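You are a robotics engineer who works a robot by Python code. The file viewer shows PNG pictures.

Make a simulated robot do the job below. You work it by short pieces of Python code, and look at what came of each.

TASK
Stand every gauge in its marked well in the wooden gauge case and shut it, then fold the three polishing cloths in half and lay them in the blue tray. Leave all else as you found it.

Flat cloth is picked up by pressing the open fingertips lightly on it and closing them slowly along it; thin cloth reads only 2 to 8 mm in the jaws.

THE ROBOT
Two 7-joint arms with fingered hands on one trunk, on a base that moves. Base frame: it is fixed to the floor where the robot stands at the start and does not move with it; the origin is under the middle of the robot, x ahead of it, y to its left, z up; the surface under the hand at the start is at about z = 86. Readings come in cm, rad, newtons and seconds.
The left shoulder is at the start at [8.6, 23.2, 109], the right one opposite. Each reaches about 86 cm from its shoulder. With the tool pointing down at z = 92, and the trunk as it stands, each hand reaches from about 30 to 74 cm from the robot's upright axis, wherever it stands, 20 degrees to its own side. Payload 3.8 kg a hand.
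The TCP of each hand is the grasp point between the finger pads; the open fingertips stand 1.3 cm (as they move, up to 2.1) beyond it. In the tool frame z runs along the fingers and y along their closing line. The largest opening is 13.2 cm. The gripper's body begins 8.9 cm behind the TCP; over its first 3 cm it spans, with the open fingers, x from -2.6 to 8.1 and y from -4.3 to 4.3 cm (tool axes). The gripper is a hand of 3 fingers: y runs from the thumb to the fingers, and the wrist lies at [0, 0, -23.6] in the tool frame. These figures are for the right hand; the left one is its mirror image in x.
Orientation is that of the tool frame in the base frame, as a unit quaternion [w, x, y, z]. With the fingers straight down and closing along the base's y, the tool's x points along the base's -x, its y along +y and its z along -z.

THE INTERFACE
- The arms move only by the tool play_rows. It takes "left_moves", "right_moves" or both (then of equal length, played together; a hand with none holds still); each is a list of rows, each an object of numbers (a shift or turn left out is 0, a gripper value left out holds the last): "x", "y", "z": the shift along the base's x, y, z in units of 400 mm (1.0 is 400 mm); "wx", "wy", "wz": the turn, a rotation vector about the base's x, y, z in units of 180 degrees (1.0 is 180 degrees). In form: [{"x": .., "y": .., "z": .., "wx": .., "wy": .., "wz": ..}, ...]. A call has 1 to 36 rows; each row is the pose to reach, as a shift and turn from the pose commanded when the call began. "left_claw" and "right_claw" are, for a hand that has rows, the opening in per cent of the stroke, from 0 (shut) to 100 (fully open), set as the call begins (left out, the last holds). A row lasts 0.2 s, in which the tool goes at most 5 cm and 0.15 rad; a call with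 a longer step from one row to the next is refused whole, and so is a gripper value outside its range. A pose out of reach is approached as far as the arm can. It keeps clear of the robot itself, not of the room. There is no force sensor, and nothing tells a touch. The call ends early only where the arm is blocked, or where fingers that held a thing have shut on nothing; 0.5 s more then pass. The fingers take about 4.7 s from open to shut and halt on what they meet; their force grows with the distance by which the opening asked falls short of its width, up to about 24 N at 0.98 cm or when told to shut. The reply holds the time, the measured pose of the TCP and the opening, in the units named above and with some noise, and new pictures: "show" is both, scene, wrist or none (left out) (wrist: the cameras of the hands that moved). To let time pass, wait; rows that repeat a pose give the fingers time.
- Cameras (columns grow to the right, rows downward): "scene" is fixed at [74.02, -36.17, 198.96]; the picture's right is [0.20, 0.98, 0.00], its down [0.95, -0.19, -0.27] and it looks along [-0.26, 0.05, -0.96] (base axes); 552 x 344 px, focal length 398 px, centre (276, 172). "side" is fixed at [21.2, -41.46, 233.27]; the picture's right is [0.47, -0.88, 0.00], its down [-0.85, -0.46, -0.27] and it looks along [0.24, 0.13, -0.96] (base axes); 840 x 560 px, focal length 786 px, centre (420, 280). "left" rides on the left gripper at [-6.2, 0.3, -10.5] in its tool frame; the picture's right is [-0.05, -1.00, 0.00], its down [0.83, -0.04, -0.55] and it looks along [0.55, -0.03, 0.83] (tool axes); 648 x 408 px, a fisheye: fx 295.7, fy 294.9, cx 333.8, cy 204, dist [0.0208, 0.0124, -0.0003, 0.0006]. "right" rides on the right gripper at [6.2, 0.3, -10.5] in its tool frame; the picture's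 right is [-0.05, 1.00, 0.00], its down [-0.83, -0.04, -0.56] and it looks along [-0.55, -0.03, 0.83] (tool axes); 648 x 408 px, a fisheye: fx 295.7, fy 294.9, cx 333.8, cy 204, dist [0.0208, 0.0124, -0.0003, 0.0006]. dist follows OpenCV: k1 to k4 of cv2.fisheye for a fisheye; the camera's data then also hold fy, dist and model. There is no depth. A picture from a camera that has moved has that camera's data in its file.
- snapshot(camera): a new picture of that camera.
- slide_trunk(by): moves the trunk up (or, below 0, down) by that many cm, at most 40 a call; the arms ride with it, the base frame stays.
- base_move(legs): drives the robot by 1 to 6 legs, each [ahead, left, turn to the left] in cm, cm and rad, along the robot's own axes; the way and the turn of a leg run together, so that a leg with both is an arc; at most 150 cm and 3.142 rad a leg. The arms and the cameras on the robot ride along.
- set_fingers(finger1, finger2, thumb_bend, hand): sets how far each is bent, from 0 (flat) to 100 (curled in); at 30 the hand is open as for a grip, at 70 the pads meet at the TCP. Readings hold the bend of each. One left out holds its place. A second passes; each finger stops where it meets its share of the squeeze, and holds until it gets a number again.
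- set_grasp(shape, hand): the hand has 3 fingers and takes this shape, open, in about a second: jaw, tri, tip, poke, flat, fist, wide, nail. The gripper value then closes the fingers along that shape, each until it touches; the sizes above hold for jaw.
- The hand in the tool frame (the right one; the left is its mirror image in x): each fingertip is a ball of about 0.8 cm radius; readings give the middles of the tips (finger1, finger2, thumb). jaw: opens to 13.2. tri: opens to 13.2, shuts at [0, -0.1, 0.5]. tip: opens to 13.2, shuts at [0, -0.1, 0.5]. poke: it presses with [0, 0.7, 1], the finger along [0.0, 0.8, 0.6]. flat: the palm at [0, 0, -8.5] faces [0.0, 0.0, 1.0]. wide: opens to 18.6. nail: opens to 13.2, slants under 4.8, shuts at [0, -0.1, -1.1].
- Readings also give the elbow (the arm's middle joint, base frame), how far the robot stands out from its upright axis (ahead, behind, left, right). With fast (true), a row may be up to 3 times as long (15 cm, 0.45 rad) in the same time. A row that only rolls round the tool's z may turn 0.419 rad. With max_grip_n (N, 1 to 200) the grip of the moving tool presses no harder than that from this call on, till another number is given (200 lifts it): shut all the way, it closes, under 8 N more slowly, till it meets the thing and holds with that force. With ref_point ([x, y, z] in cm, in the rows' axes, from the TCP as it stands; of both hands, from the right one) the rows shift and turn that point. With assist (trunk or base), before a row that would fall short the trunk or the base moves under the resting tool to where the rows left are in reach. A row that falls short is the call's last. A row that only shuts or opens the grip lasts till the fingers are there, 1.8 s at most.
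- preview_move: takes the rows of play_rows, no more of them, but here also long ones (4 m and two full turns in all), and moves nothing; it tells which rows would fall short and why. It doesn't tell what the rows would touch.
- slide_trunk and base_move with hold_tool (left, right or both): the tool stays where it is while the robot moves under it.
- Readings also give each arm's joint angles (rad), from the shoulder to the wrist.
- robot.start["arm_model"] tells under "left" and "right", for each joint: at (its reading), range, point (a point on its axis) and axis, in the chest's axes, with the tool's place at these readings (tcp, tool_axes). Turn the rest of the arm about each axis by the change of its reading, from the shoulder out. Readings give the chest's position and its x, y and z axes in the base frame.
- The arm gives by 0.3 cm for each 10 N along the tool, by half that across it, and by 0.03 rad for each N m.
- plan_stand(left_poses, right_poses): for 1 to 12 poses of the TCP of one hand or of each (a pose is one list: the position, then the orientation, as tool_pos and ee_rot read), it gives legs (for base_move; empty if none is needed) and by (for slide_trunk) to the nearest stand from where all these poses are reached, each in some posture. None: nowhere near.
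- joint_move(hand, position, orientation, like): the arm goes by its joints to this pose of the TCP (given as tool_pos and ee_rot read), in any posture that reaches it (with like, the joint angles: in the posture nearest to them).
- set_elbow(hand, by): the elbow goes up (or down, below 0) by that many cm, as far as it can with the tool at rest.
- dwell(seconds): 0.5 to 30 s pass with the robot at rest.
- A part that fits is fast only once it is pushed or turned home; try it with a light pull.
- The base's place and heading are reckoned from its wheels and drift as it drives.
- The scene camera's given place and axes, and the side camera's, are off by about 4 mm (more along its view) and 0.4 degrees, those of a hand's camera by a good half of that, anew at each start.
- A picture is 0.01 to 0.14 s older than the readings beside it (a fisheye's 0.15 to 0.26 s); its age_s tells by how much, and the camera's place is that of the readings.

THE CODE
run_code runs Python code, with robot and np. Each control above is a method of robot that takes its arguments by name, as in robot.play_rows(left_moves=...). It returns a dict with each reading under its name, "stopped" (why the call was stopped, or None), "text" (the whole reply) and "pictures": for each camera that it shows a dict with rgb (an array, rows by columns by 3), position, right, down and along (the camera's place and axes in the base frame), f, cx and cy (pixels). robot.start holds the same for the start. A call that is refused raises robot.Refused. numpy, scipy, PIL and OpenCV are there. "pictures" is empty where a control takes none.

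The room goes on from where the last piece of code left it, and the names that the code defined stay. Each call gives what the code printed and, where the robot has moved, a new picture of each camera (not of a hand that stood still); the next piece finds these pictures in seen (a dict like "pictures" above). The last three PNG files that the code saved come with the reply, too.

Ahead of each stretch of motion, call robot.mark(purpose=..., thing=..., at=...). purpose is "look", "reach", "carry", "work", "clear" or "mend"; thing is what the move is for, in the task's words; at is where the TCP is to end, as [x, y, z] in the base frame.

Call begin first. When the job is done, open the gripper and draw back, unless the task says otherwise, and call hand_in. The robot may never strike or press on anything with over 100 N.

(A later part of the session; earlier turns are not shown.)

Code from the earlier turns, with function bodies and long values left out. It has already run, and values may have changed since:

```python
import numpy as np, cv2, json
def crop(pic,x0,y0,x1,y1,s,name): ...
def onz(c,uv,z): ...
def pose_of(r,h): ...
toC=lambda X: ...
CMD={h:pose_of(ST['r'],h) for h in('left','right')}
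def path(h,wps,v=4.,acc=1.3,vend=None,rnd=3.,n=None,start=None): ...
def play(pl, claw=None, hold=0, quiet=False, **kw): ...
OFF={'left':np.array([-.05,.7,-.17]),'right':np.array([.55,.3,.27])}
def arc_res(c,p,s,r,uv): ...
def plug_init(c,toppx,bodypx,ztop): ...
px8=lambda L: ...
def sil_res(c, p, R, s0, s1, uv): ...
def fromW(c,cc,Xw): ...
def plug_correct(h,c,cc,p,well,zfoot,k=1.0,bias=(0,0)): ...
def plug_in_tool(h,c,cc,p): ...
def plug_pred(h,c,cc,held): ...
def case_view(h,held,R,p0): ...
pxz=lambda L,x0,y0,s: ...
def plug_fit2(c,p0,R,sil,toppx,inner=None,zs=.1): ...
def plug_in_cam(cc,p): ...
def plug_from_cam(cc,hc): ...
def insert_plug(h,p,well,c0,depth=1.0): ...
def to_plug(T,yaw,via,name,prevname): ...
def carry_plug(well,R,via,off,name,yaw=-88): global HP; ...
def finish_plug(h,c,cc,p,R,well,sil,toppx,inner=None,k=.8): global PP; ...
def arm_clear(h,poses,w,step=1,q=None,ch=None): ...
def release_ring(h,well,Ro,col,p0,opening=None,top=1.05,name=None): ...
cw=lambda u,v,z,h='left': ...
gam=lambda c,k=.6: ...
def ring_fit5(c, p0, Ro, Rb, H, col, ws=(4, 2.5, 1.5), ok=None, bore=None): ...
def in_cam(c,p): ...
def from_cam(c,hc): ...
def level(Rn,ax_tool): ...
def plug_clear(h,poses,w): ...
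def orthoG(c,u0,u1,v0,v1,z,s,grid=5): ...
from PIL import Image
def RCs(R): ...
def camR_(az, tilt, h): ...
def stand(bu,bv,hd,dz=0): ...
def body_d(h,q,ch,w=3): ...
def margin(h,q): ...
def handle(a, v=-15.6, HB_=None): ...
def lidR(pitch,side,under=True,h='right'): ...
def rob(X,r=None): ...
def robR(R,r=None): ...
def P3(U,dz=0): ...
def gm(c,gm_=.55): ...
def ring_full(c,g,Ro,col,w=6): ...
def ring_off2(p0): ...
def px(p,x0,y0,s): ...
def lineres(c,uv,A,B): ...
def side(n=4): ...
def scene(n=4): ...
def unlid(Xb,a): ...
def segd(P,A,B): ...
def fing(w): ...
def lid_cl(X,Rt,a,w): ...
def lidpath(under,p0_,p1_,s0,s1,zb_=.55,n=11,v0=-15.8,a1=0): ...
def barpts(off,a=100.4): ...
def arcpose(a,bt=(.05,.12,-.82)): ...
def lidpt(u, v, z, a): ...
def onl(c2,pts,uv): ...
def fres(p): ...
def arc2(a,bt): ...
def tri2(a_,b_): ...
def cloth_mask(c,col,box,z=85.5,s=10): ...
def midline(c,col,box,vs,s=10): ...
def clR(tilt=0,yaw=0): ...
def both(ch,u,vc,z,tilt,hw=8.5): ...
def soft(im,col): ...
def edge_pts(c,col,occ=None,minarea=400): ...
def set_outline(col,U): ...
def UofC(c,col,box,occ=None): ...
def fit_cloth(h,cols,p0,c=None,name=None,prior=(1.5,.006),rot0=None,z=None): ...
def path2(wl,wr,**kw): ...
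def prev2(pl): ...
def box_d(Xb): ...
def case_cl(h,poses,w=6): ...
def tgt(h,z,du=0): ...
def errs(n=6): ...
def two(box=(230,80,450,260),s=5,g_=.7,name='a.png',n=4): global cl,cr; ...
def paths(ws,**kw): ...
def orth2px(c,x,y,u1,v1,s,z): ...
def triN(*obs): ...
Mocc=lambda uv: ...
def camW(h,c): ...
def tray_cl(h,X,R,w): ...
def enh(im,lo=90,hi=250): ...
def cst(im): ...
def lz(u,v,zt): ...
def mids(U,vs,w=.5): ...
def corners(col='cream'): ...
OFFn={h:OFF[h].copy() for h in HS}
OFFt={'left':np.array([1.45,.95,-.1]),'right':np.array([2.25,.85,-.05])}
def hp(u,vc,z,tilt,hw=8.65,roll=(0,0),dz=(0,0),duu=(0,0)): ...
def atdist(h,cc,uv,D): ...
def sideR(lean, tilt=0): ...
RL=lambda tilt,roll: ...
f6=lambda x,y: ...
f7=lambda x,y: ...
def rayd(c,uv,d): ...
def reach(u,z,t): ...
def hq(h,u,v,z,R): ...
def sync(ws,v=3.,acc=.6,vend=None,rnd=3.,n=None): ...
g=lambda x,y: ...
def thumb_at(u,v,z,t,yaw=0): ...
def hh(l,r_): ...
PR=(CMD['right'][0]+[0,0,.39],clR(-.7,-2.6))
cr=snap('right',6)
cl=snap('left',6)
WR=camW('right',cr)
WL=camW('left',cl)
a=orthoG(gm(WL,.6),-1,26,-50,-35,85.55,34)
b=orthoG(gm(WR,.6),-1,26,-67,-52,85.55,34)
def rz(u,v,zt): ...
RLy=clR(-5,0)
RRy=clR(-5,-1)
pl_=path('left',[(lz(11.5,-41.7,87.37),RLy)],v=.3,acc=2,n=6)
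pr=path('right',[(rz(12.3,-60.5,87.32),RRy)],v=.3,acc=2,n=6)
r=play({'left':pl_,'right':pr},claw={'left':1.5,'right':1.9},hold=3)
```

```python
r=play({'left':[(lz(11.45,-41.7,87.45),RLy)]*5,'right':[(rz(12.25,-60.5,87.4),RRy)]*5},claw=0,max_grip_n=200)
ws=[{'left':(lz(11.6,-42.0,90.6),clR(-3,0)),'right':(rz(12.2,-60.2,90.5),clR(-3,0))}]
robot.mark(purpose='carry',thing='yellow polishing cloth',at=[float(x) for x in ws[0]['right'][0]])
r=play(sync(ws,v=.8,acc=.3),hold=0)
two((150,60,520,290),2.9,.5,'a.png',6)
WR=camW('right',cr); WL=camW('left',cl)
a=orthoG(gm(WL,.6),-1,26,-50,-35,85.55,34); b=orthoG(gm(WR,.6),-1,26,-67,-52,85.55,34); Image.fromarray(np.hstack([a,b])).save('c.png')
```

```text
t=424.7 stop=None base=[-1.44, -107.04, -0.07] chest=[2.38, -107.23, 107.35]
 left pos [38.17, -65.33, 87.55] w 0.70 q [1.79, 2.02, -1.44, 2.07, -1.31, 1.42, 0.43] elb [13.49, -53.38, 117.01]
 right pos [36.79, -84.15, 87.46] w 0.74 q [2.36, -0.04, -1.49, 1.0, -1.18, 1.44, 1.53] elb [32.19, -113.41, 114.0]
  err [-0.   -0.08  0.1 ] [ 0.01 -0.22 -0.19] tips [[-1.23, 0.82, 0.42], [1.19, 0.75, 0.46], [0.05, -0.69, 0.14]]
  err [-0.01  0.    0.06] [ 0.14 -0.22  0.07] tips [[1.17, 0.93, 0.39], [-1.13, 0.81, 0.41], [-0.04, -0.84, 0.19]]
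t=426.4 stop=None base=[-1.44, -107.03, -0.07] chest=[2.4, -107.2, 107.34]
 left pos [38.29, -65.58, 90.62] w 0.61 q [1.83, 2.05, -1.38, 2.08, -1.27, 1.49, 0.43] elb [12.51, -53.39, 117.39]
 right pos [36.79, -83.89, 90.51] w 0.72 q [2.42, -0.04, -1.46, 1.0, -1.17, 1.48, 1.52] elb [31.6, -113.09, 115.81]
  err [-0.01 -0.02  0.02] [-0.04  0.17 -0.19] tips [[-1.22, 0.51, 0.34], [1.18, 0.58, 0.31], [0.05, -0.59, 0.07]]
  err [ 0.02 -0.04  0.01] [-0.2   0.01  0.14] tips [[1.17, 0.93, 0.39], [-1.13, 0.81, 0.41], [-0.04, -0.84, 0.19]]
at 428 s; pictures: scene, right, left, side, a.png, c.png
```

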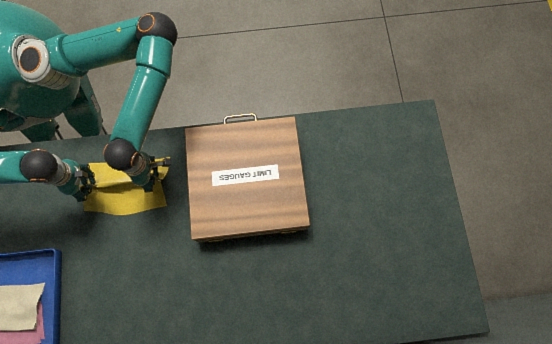

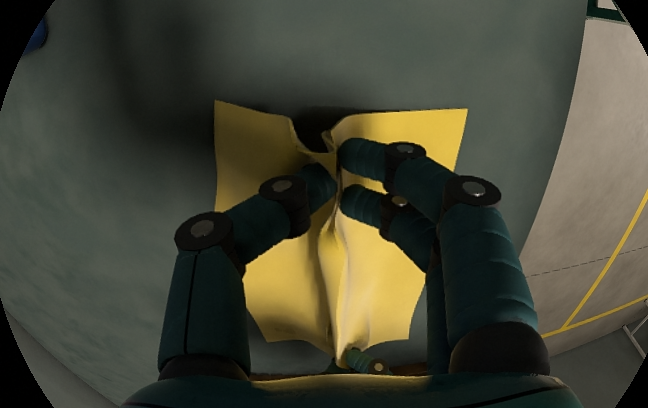

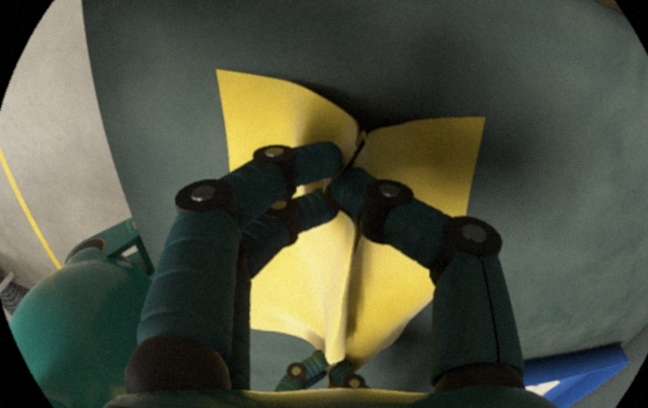

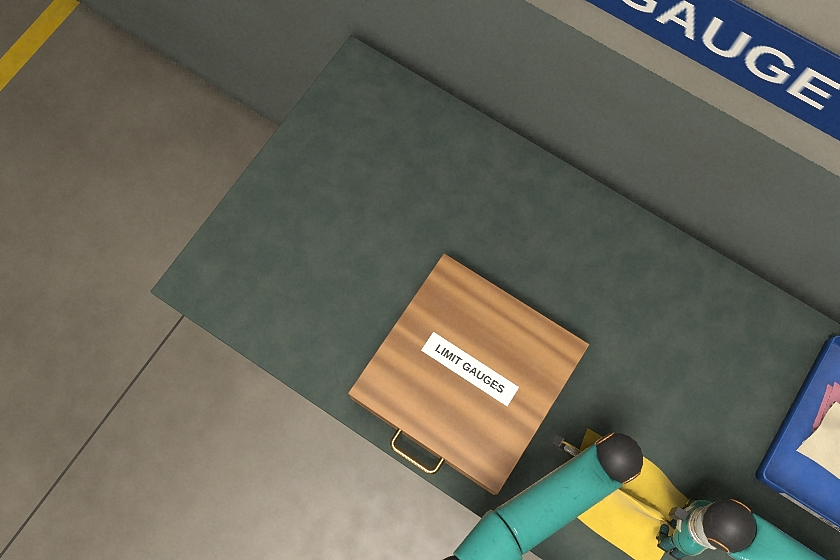

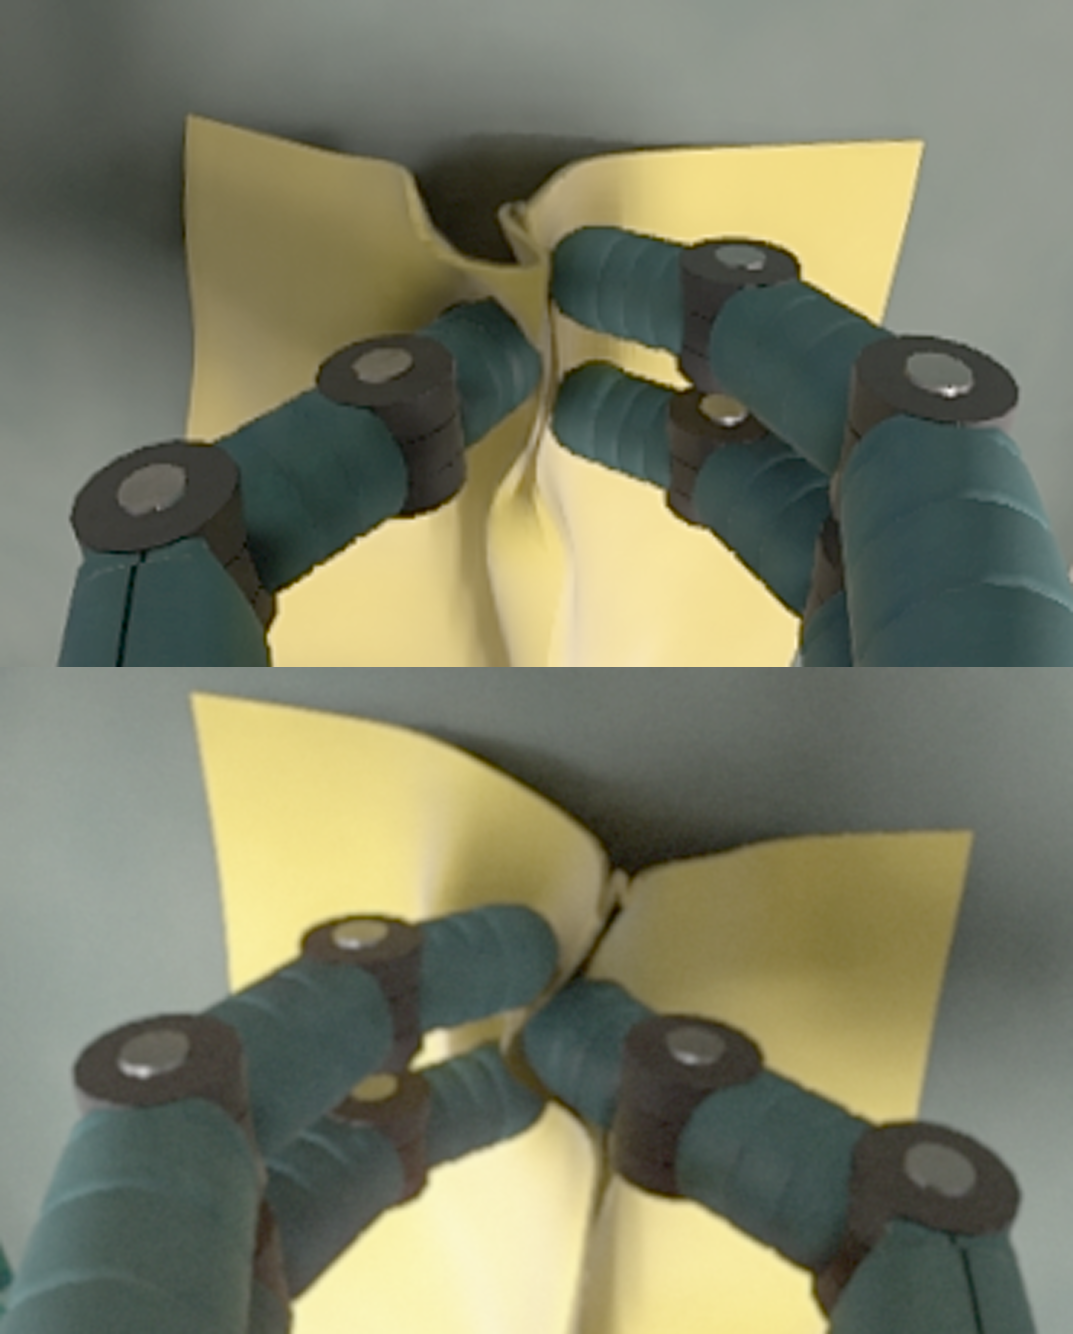

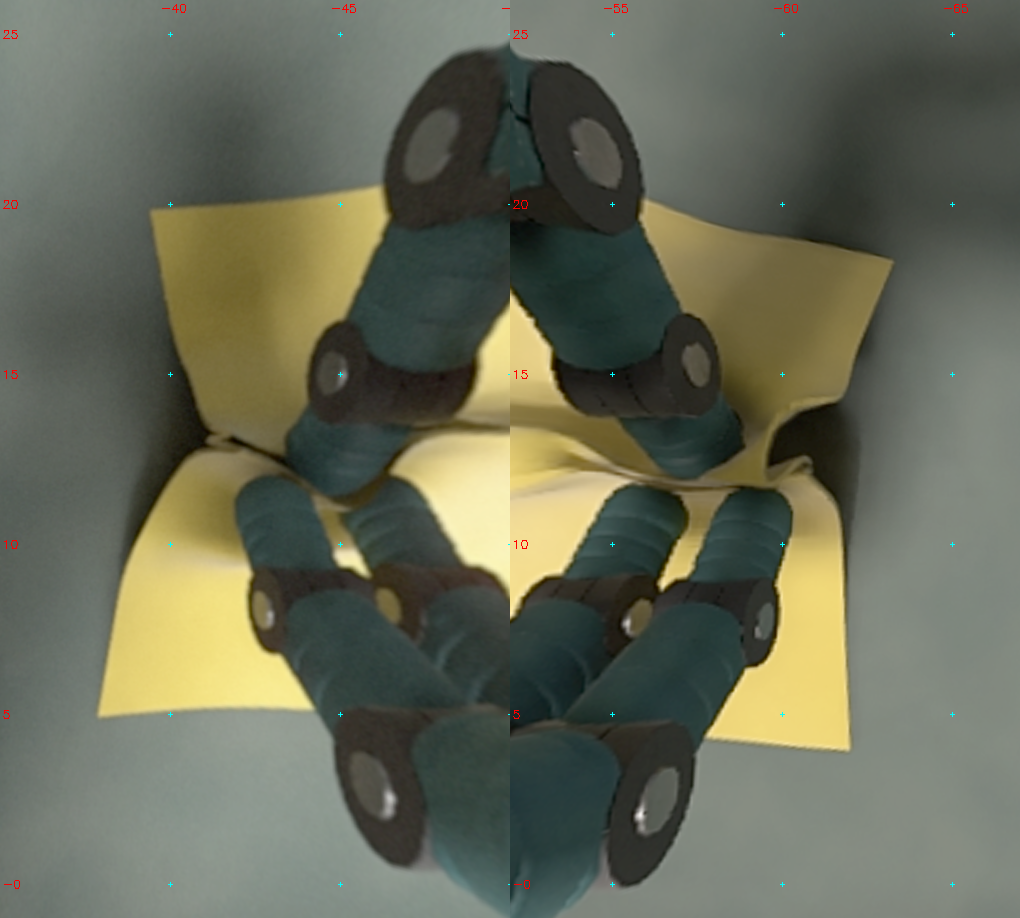

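```python
dO={h:OFF[h]-OFFn[h] for h in OFF}
ws=[{'left':(lz(12.6,-43,97),clR(0,0)),'right':(rz(13,-61.1,96.9),clR(0,0))},hp(19,-59,102,8,hw=9.0),hp(35,-78,102.3,20,hw=9.0),hp(45,-86.2,100.8,28,hw=9.0)]
pl=sync(ws,v=3.2,acc=.5,rnd=5)
print(len(pl['left']),prev2(pl)); print([round(float(np.linalg.norm(a[0]-b[0])),1) for a,b in zip(pl['left'],pl['right'])])
```

```text
23 every row is in reach
left 
[18.3, 18.3, 18.3, 18.3, 18.2, 18.1, 17.9, 17.8, 17.8, 17.8, 17.8, 17.9, 17.9, 17.9, 17.9, 17.9, 17.9, 17.9, 18.0, 18.0, 18.0, 18.0, 18.0]
at 431 s; pictures: scene, side
```

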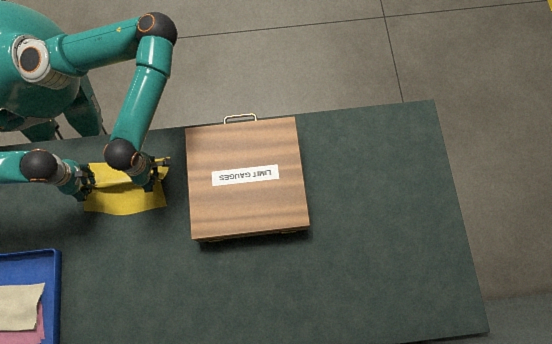

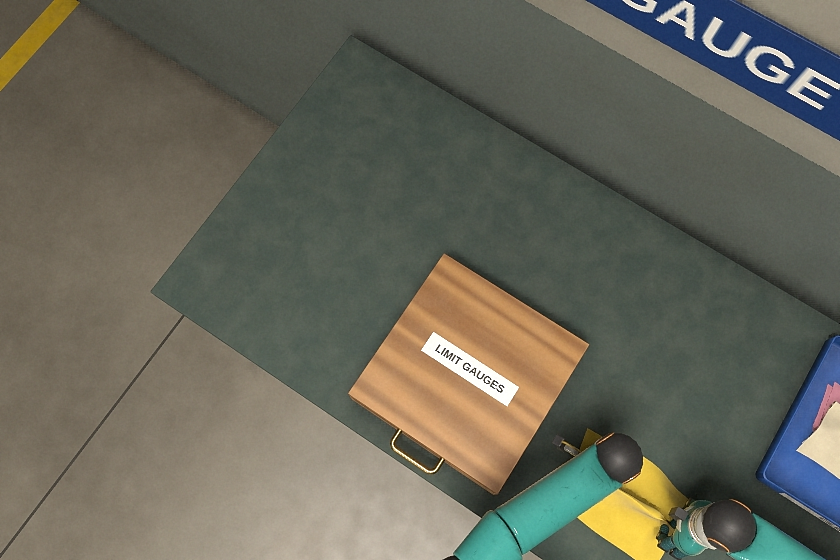

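```python
robot.mark(purpose='carry',thing='yellow polishing cloth',at=[float(x) for x in ws[-1]['right'][0]])
r=play(pl,hold=1)
OFF['left']=OFFt['left'].copy(); OFF['right']=OFFt['right'].copy()
two((220,40,470,300),3.6,.6,'a.png',5); cc=scene(4); cs=side(4)
crop(gm(cc,.7),0,265,80,344,10,'b.png'); crop(gm(cs,.7),770,360,840,480,8,'c.png')
```

```text
t=435.9 stop=None base=[-1.44, -107.03, -0.07] chest=[2.39, -107.2, 107.35]
 left pos [68.17, -103.53, 100.9] w 0.61 q [2.17, 0.81, -1.27, 1.27, -1.78, 1.46, 0.94] elb [39.7, -79.01, 116.0]
 right pos [65.86, -121.39, 100.9] w 0.70 q [2.34, 0.88, -1.58, 1.35, -1.59, 1.3, 1.01] elb [33.51, -141.52, 120.5]
  err [-0.03 -0.05  0.  ] [ 0.06 -0.02 -0.08] tips [[-1.22, 0.51, 0.34], [1.18, 0.58, 0.31], [0.05, -0.59, 0.07]]
  err [-0.03 -0.07  0.05] [ 0.02 -0.01  0.08] tips [[1.18, 0.76, 0.35], [-1.2, 0.64, 0.34], [0.04, -0.93, 0.15]]
at 438 s; pictures: scene, right, left, side, a.png, b.png, c.png
```

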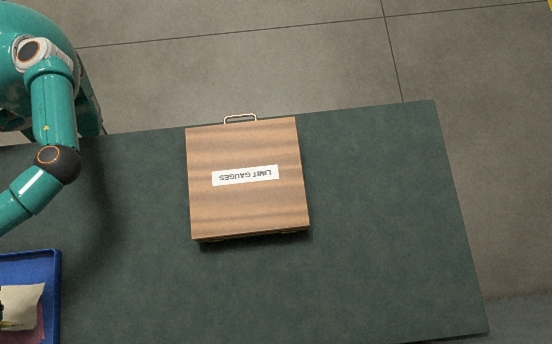

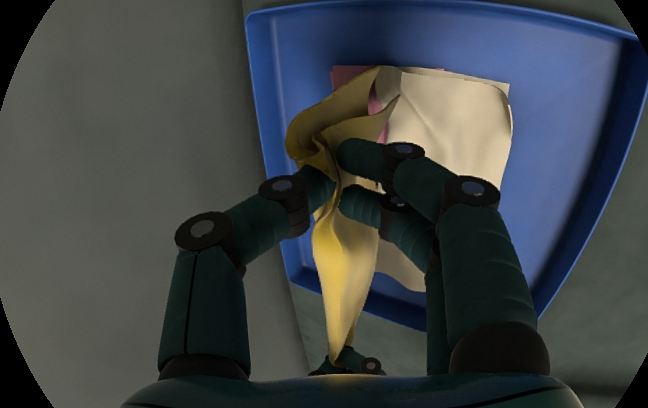

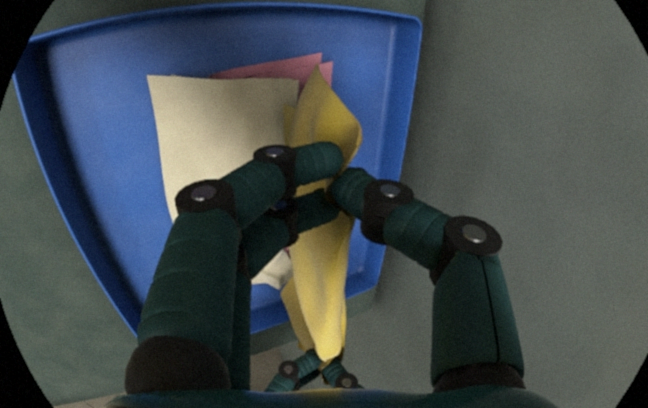

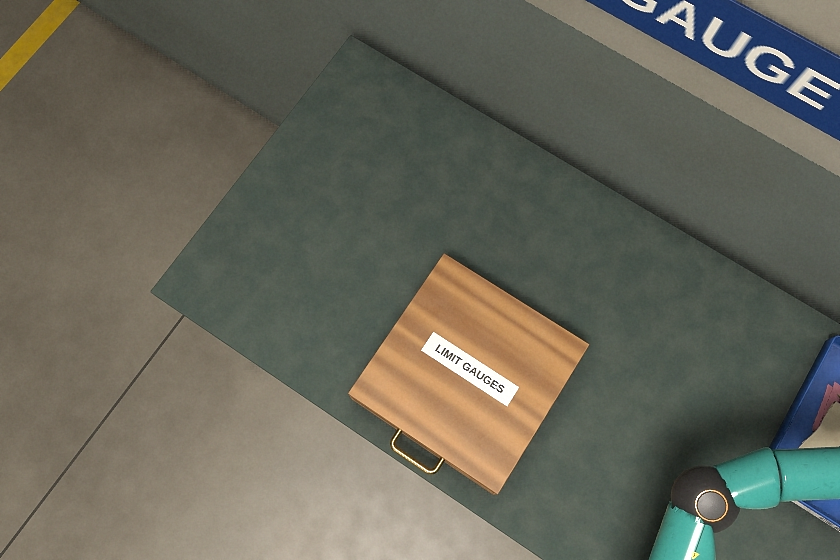

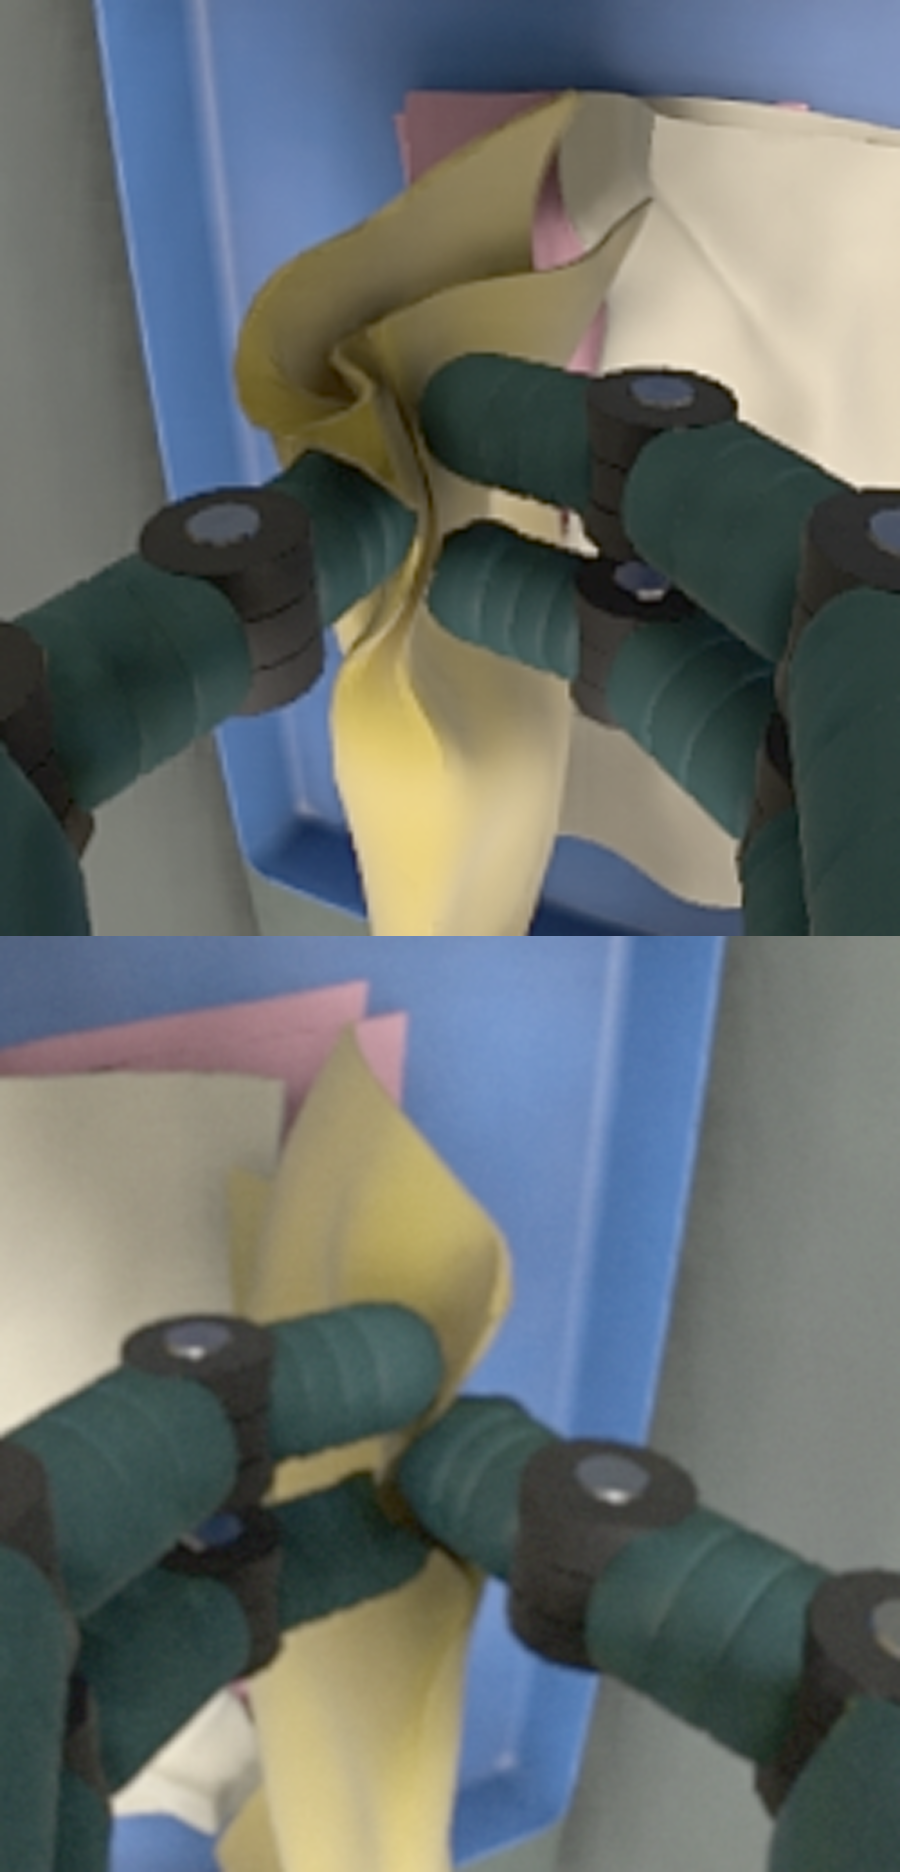

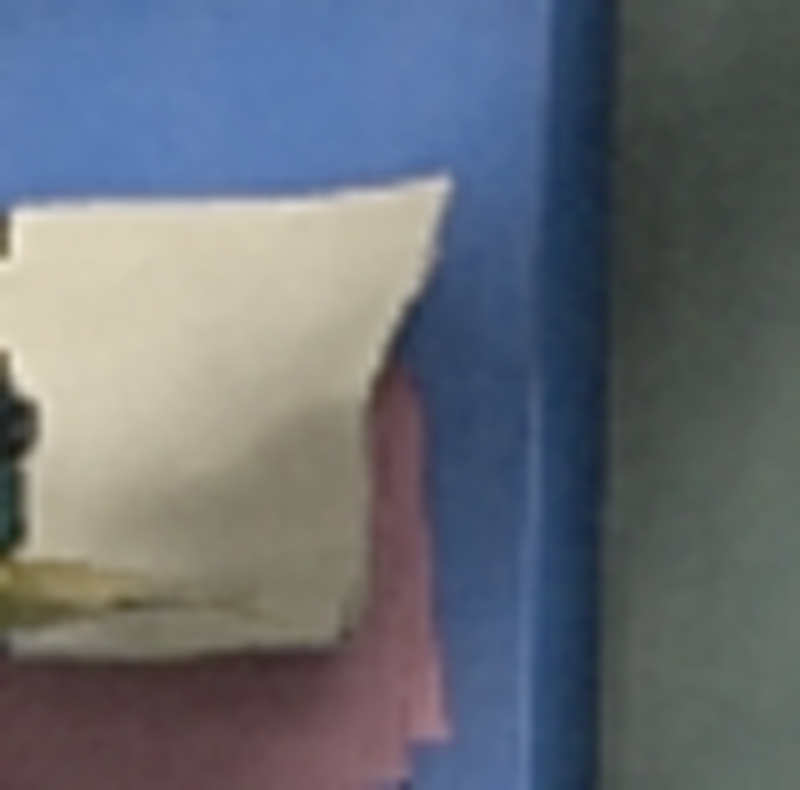

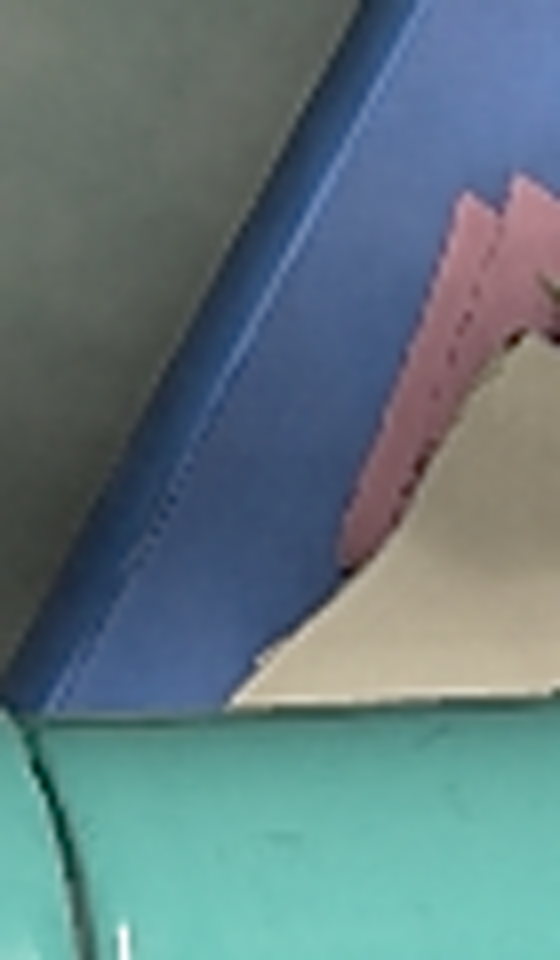

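```python
WR=camW('right',cr); WL=camW('left',cl)
print('L tip',triN((WL,(318,63.5)),(cc,(27,326)),(cs,(837,394))))
for uv in [(379,65),(400.5,95)]: print(uv,toC(rayd(WR,uv,[17,19,21,23])).round(1).tolist())
print(toC(rayd(WL,(284,105),[17,19,21,23])).round(1).tolist())
print('R far',triN((WR,(379,65)),(WL,(280,295))),'R near',triN((WR,(400.5,95)),(WL,(280,295))))
for u,z,t in [(35.5,88.4,22),(35,88.4,20),(34.5,88.5,15),(34,89,15),(34,88.5,10)]:
    w=hp(u,-86.2,z,t,hw=9); print(u,z,t,[tray_cl(h,*w[h],ww) for h in w for ww in (0.6,2.6)])
```

```text
L tip (array([ 48. , -73.1,  92.9]), array([-0. , -0.5,  1.1,  0.7,  1.6,  1.3]))
(379, 65) [[45.6, -99.3, 94.1], [46.2, -99.0, 92.2], [46.9, -98.7, 90.4], [47.6, -98.5, 88.5]]
(400.5, 95) [[44.3, -97.6, 94.0], [44.8, -97.2, 92.1], [45.4, -96.7, 90.3], [45.9, -96.3, 88.4]]
[[45.3, -75.3, 94.4], [45.9, -75.8, 92.6], [46.6, -76.3, 90.8], [47.2, -76.8, 88.9]]
R far (array([ 47. , -98.6,  89. ]), array([ 5.5, -0. ,  8.9, -0.7])) R near (array([ 45.5, -96.7,  90.1]), array([-0.6, -0. , -1. ,  0.1]))
35.5 88.4 22 [(0.64, 0.8), (0.26, 0.6), (0.58, 0.7), (0.21, 0.5)]
35 88.4 20 [(0.67, 0.8), (0.32, 0.4), (0.61, 0.6), (0.26, 0.2)]
34.5 88.5 15 [(0.84, 0.8), (0.58, 0.3), (0.77, 0.6), (0.51, 0.1)]
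34 89 15 [(1.34, 0.7), (1.08, 0.1), (1.27, 0.5), (1.01, -0.1)]
34 88.5 10 [(0.92, 0.6), (0.74, 0.1), (0.85, 0.4), (0.68, -0.1)]
at 438 s; pictures: none, as the robot has not moved
```

```python
ws=[hp(48.6,-86.2,99.8,29,hw=9),hp(48.4,-86.2,97.6,27,hw=9,dz=(-.3,0)),hp(45,-86.2,97.2,25,hw=9,dz=(-.5,0)),hp(41.8,-86.2,96.0,23,hw=9,dz=(-.4,0))]
pl=sync(ws,v=1.5,acc=.5,vend=.3,rnd=2); print(len(pl['left']),prev2(pl))
robot.mark(purpose='work',thing='yellow polishing cloth',at=[float(x) for x in hp(35.8,-86.2,88.9,22,hw=9)['right'][0]])
r=play(pl)
two((220,40,470,260),3.8,.6,'a.png',5); cc=scene(4); cs=side(4)
crop(gm(cc,.7),0,265,80,344,10,'b.png'); crop(gm(cs,.7),770,360,840,480,8,'c.png')
```

```text
12 every row is in reach
left 
t=444.1 stop=None base=[-1.44, -107.03, -0.07] chest=[2.35, -107.19, 107.53]
 left pos [65.05, -103.15, 95.73] w 0.61 q [2.1, 0.84, -1.3, 1.4, -1.75, 1.45, 1.02] elb [39.82, -77.39, 114.3]
 right pos [62.7, -121.03, 96.11] w 0.69 q [2.28, 0.91, -1.58, 1.47, -1.59, 1.3, 1.09] elb [33.7, -142.71, 119.01]
  err [0.02 0.07 0.02] [-0.09  0.05  0.02] tips [[-1.22, 0.51, 0.34], [1.18, 0.58, 0.31], [0.05, -0.59, 0.07]]
  err [0.01 0.01 0.06] [ 0.05 -0.27  0.05] tips [[1.18, 0.76, 0.35], [-1.2, 0.64, 0.34], [0.04, -0.93, 0.15]]
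at 446 s; pictures: scene, right, left, side, a.png, b.png, c.png
```

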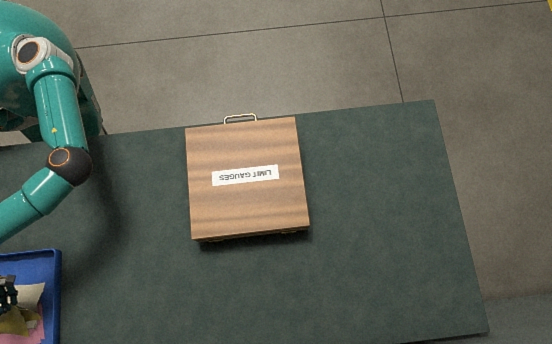

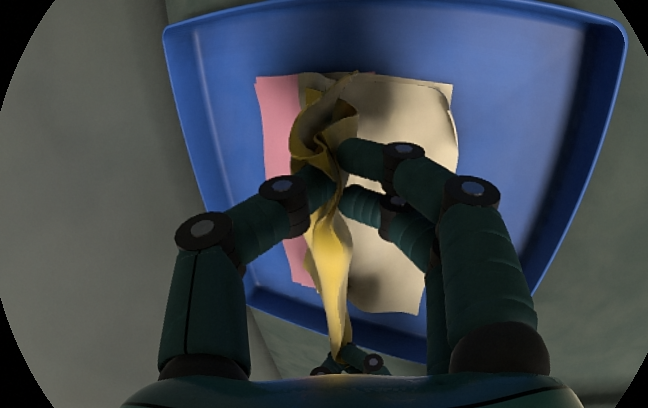

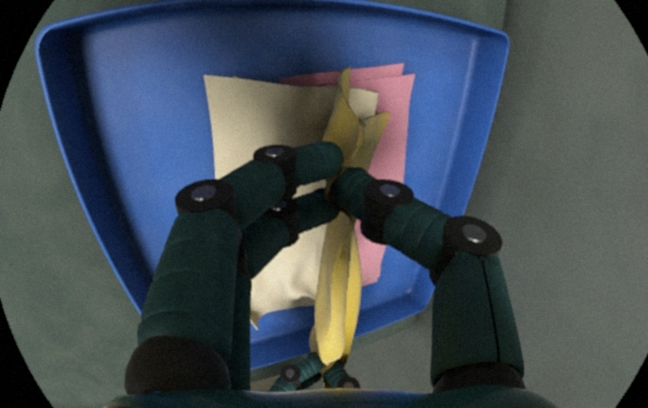

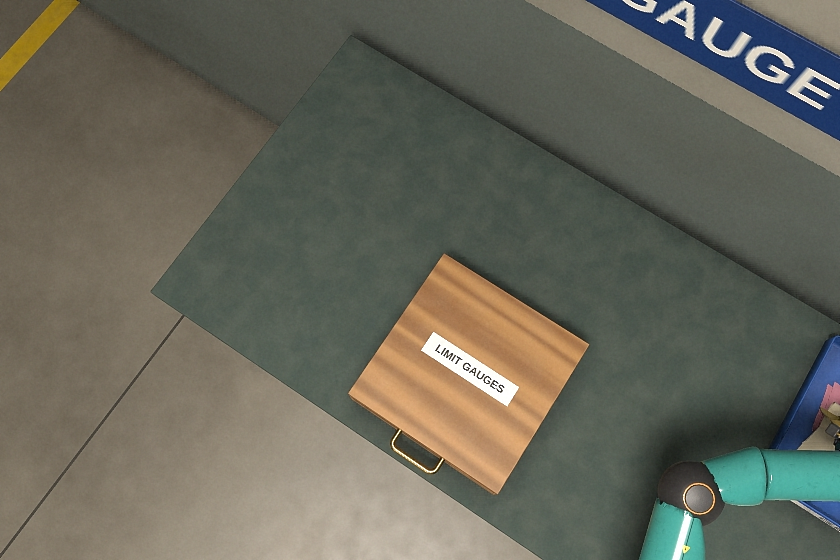

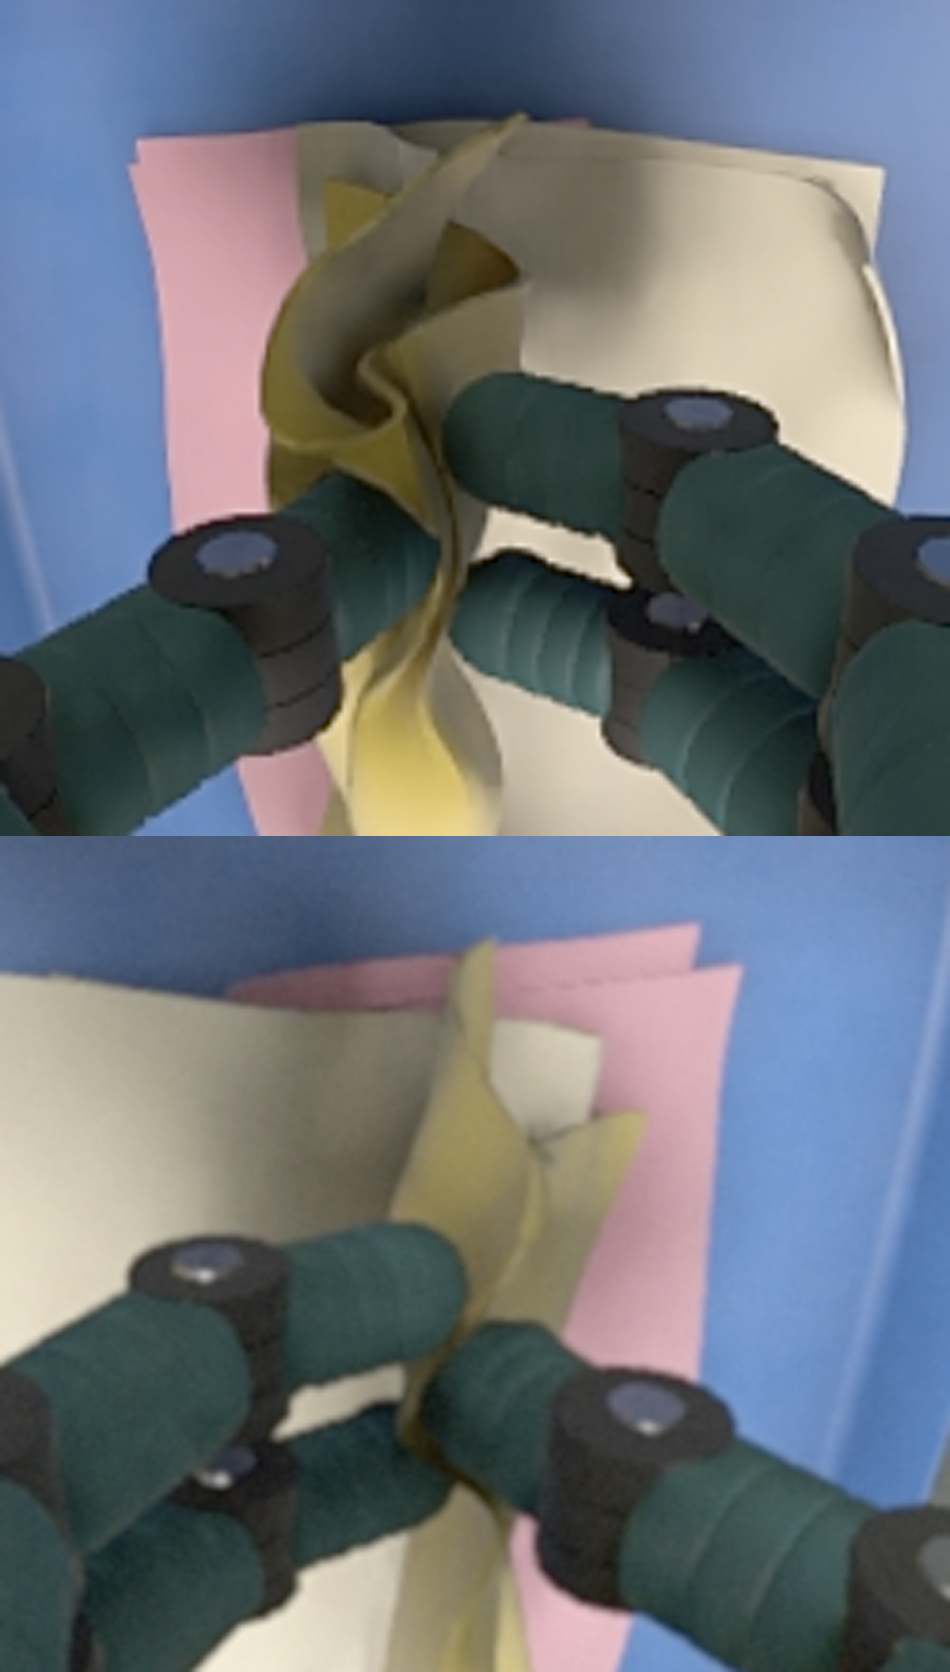

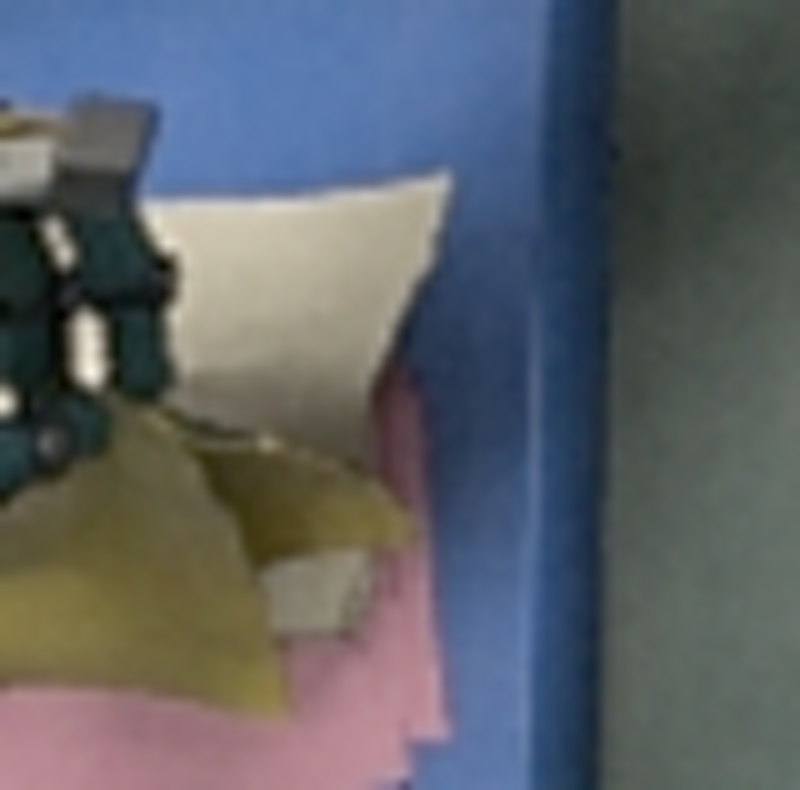

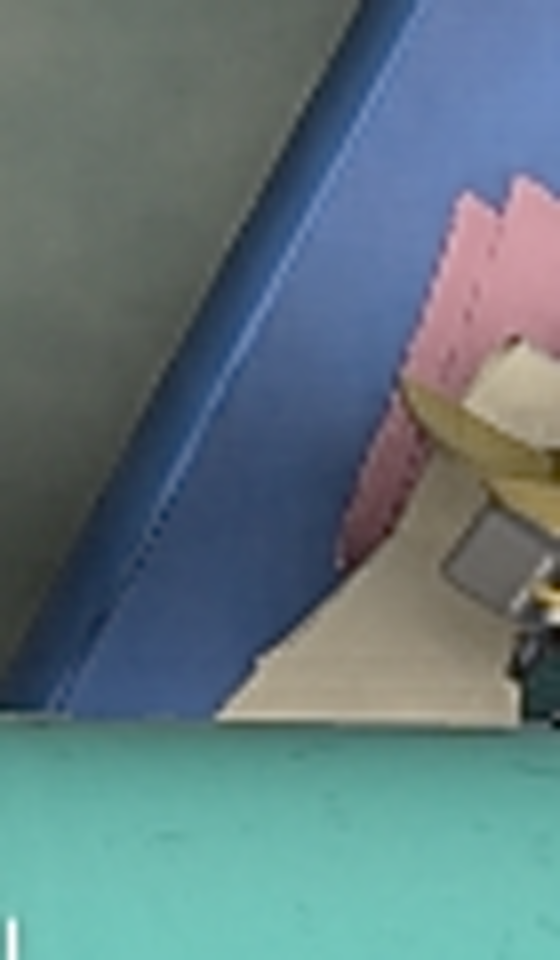

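```python
WR=camW('right',cr); WL=camW('left',cl)
print('L near tip',triN((WL,(350,67.5)),(cc,(42,318.5)),(cs,(820,407))),'L far tip',triN((WL,(390.5,112.5)),(cc,(29,336.5))))
print('R near',toC(onz(WR,(305,87.5),87.8)))
dz=(.5,-.5)
wa=[hp(41,-86.2,99.6,13,hw=9,dz=dz),hp(39.6,-86.2,99.9,1,hw=9,dz=dz),hp(40,-86.2,98.0,0,hw=9,dz=dz),hp(43,-86.2,96.8,4,hw=9,dz=dz),hp(46,-86.2,95.2,10,hw=9,dz=dz)]
wb=[hp(49,-86.2,92.3,15,hw=9,dz=(.3,-.3)),hp(51.5,-86.2,89.3,19,hw=9),hp(54.2,-86.2,89,27,hw=9)]
pl=sync(wa,v=1.8,acc=.5,vend=.25,rnd=1.6); print(len(pl['left']),prev2(pl)); print(prev2(sync(wa+wb,v=2)))
```

```text
L near tip (array([ 46.7, -73.4,  86.8]), array([-0.4, -0.3, -1.1,  0.6,  0.2, -0.6])) L far tip (array([ 50.8, -76.9,  86.5]), array([-0.2, -0.5, -1.3,  0.5]))
R near [ 47.36 -97.38  87.8 ]
16 every row is in reach
left 
every row is in reach
left
at 450 s; pictures: scene, side
```

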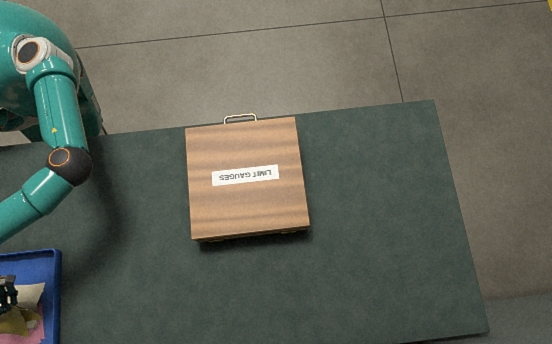

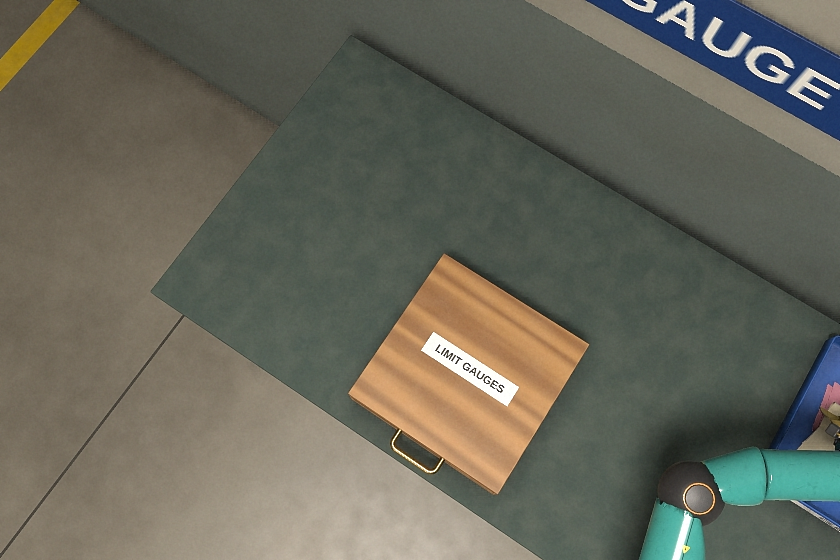

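```python
dz=(.9,-.8)
wa=[hp(41.2,-86.2,100.1,14,hw=8.95,dz=dz),hp(39.6,-86.2,100.3,2,hw=8.95,dz=dz),hp(40,-86.2,98.5,0,hw=8.95,dz=dz),hp(43,-86.2,97.3,4,hw=8.95,dz=dz),hp(46,-86.2,95.6,10,hw=8.95,dz=(.7,-.6))]
pl=sync(wa,v=2.0,acc=.5,vend=.25,rnd=1.6); print(len(pl['left']),prev2(pl))
robot.mark(purpose='work',thing='yellow polishing cloth',at=[float(x) for x in hp(51.5,-86.2,89.3,19,hw=9)['right'][0]])
r=play(pl)
two((220,30,490,250),3.7,.6,'a.png',5); cc=scene(4); cs=side(4)
crop(gm(cc,.7),0,265,80,344,10,'b.png'); crop(gm(cs,.7),770,360,840,480,8,'c.png')
```

```text
15 every row is in reach
left 
t=456.2 stop=None base=[-1.44, -107.03, -0.07] chest=[2.36, -107.2, 107.53]
 left pos [69.18, -103.62, 96.41] w 0.59 q [2.18, 0.54, -1.3, 0.66, -1.58, 1.59, 0.58] elb [40.31, -87.29, 114.5]
 right pos [66.94, -121.39, 95.09] w 0.66 q [2.23, 0.65, -1.54, 0.83, -1.38, 1.48, 0.67] elb [36.61, -135.1, 116.1]
  err [-0.02 -0.    0.01] [ 0.02  0.01 -0.04] tips [[-1.22, 0.51, 0.34], [1.18, 0.46, 0.24], [0.05, -0.59, 0.07]]
  err [ 0.05 -0.04  0.04] [-0.06  0.09  0.03] tips [[1.18, 0.76, 0.35], [-1.14, 0.89, 0.45], [0.04, -0.93, 0.15]]
at 458 s; pictures: scene, right, left, side, a.png, b.png, c.png
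```

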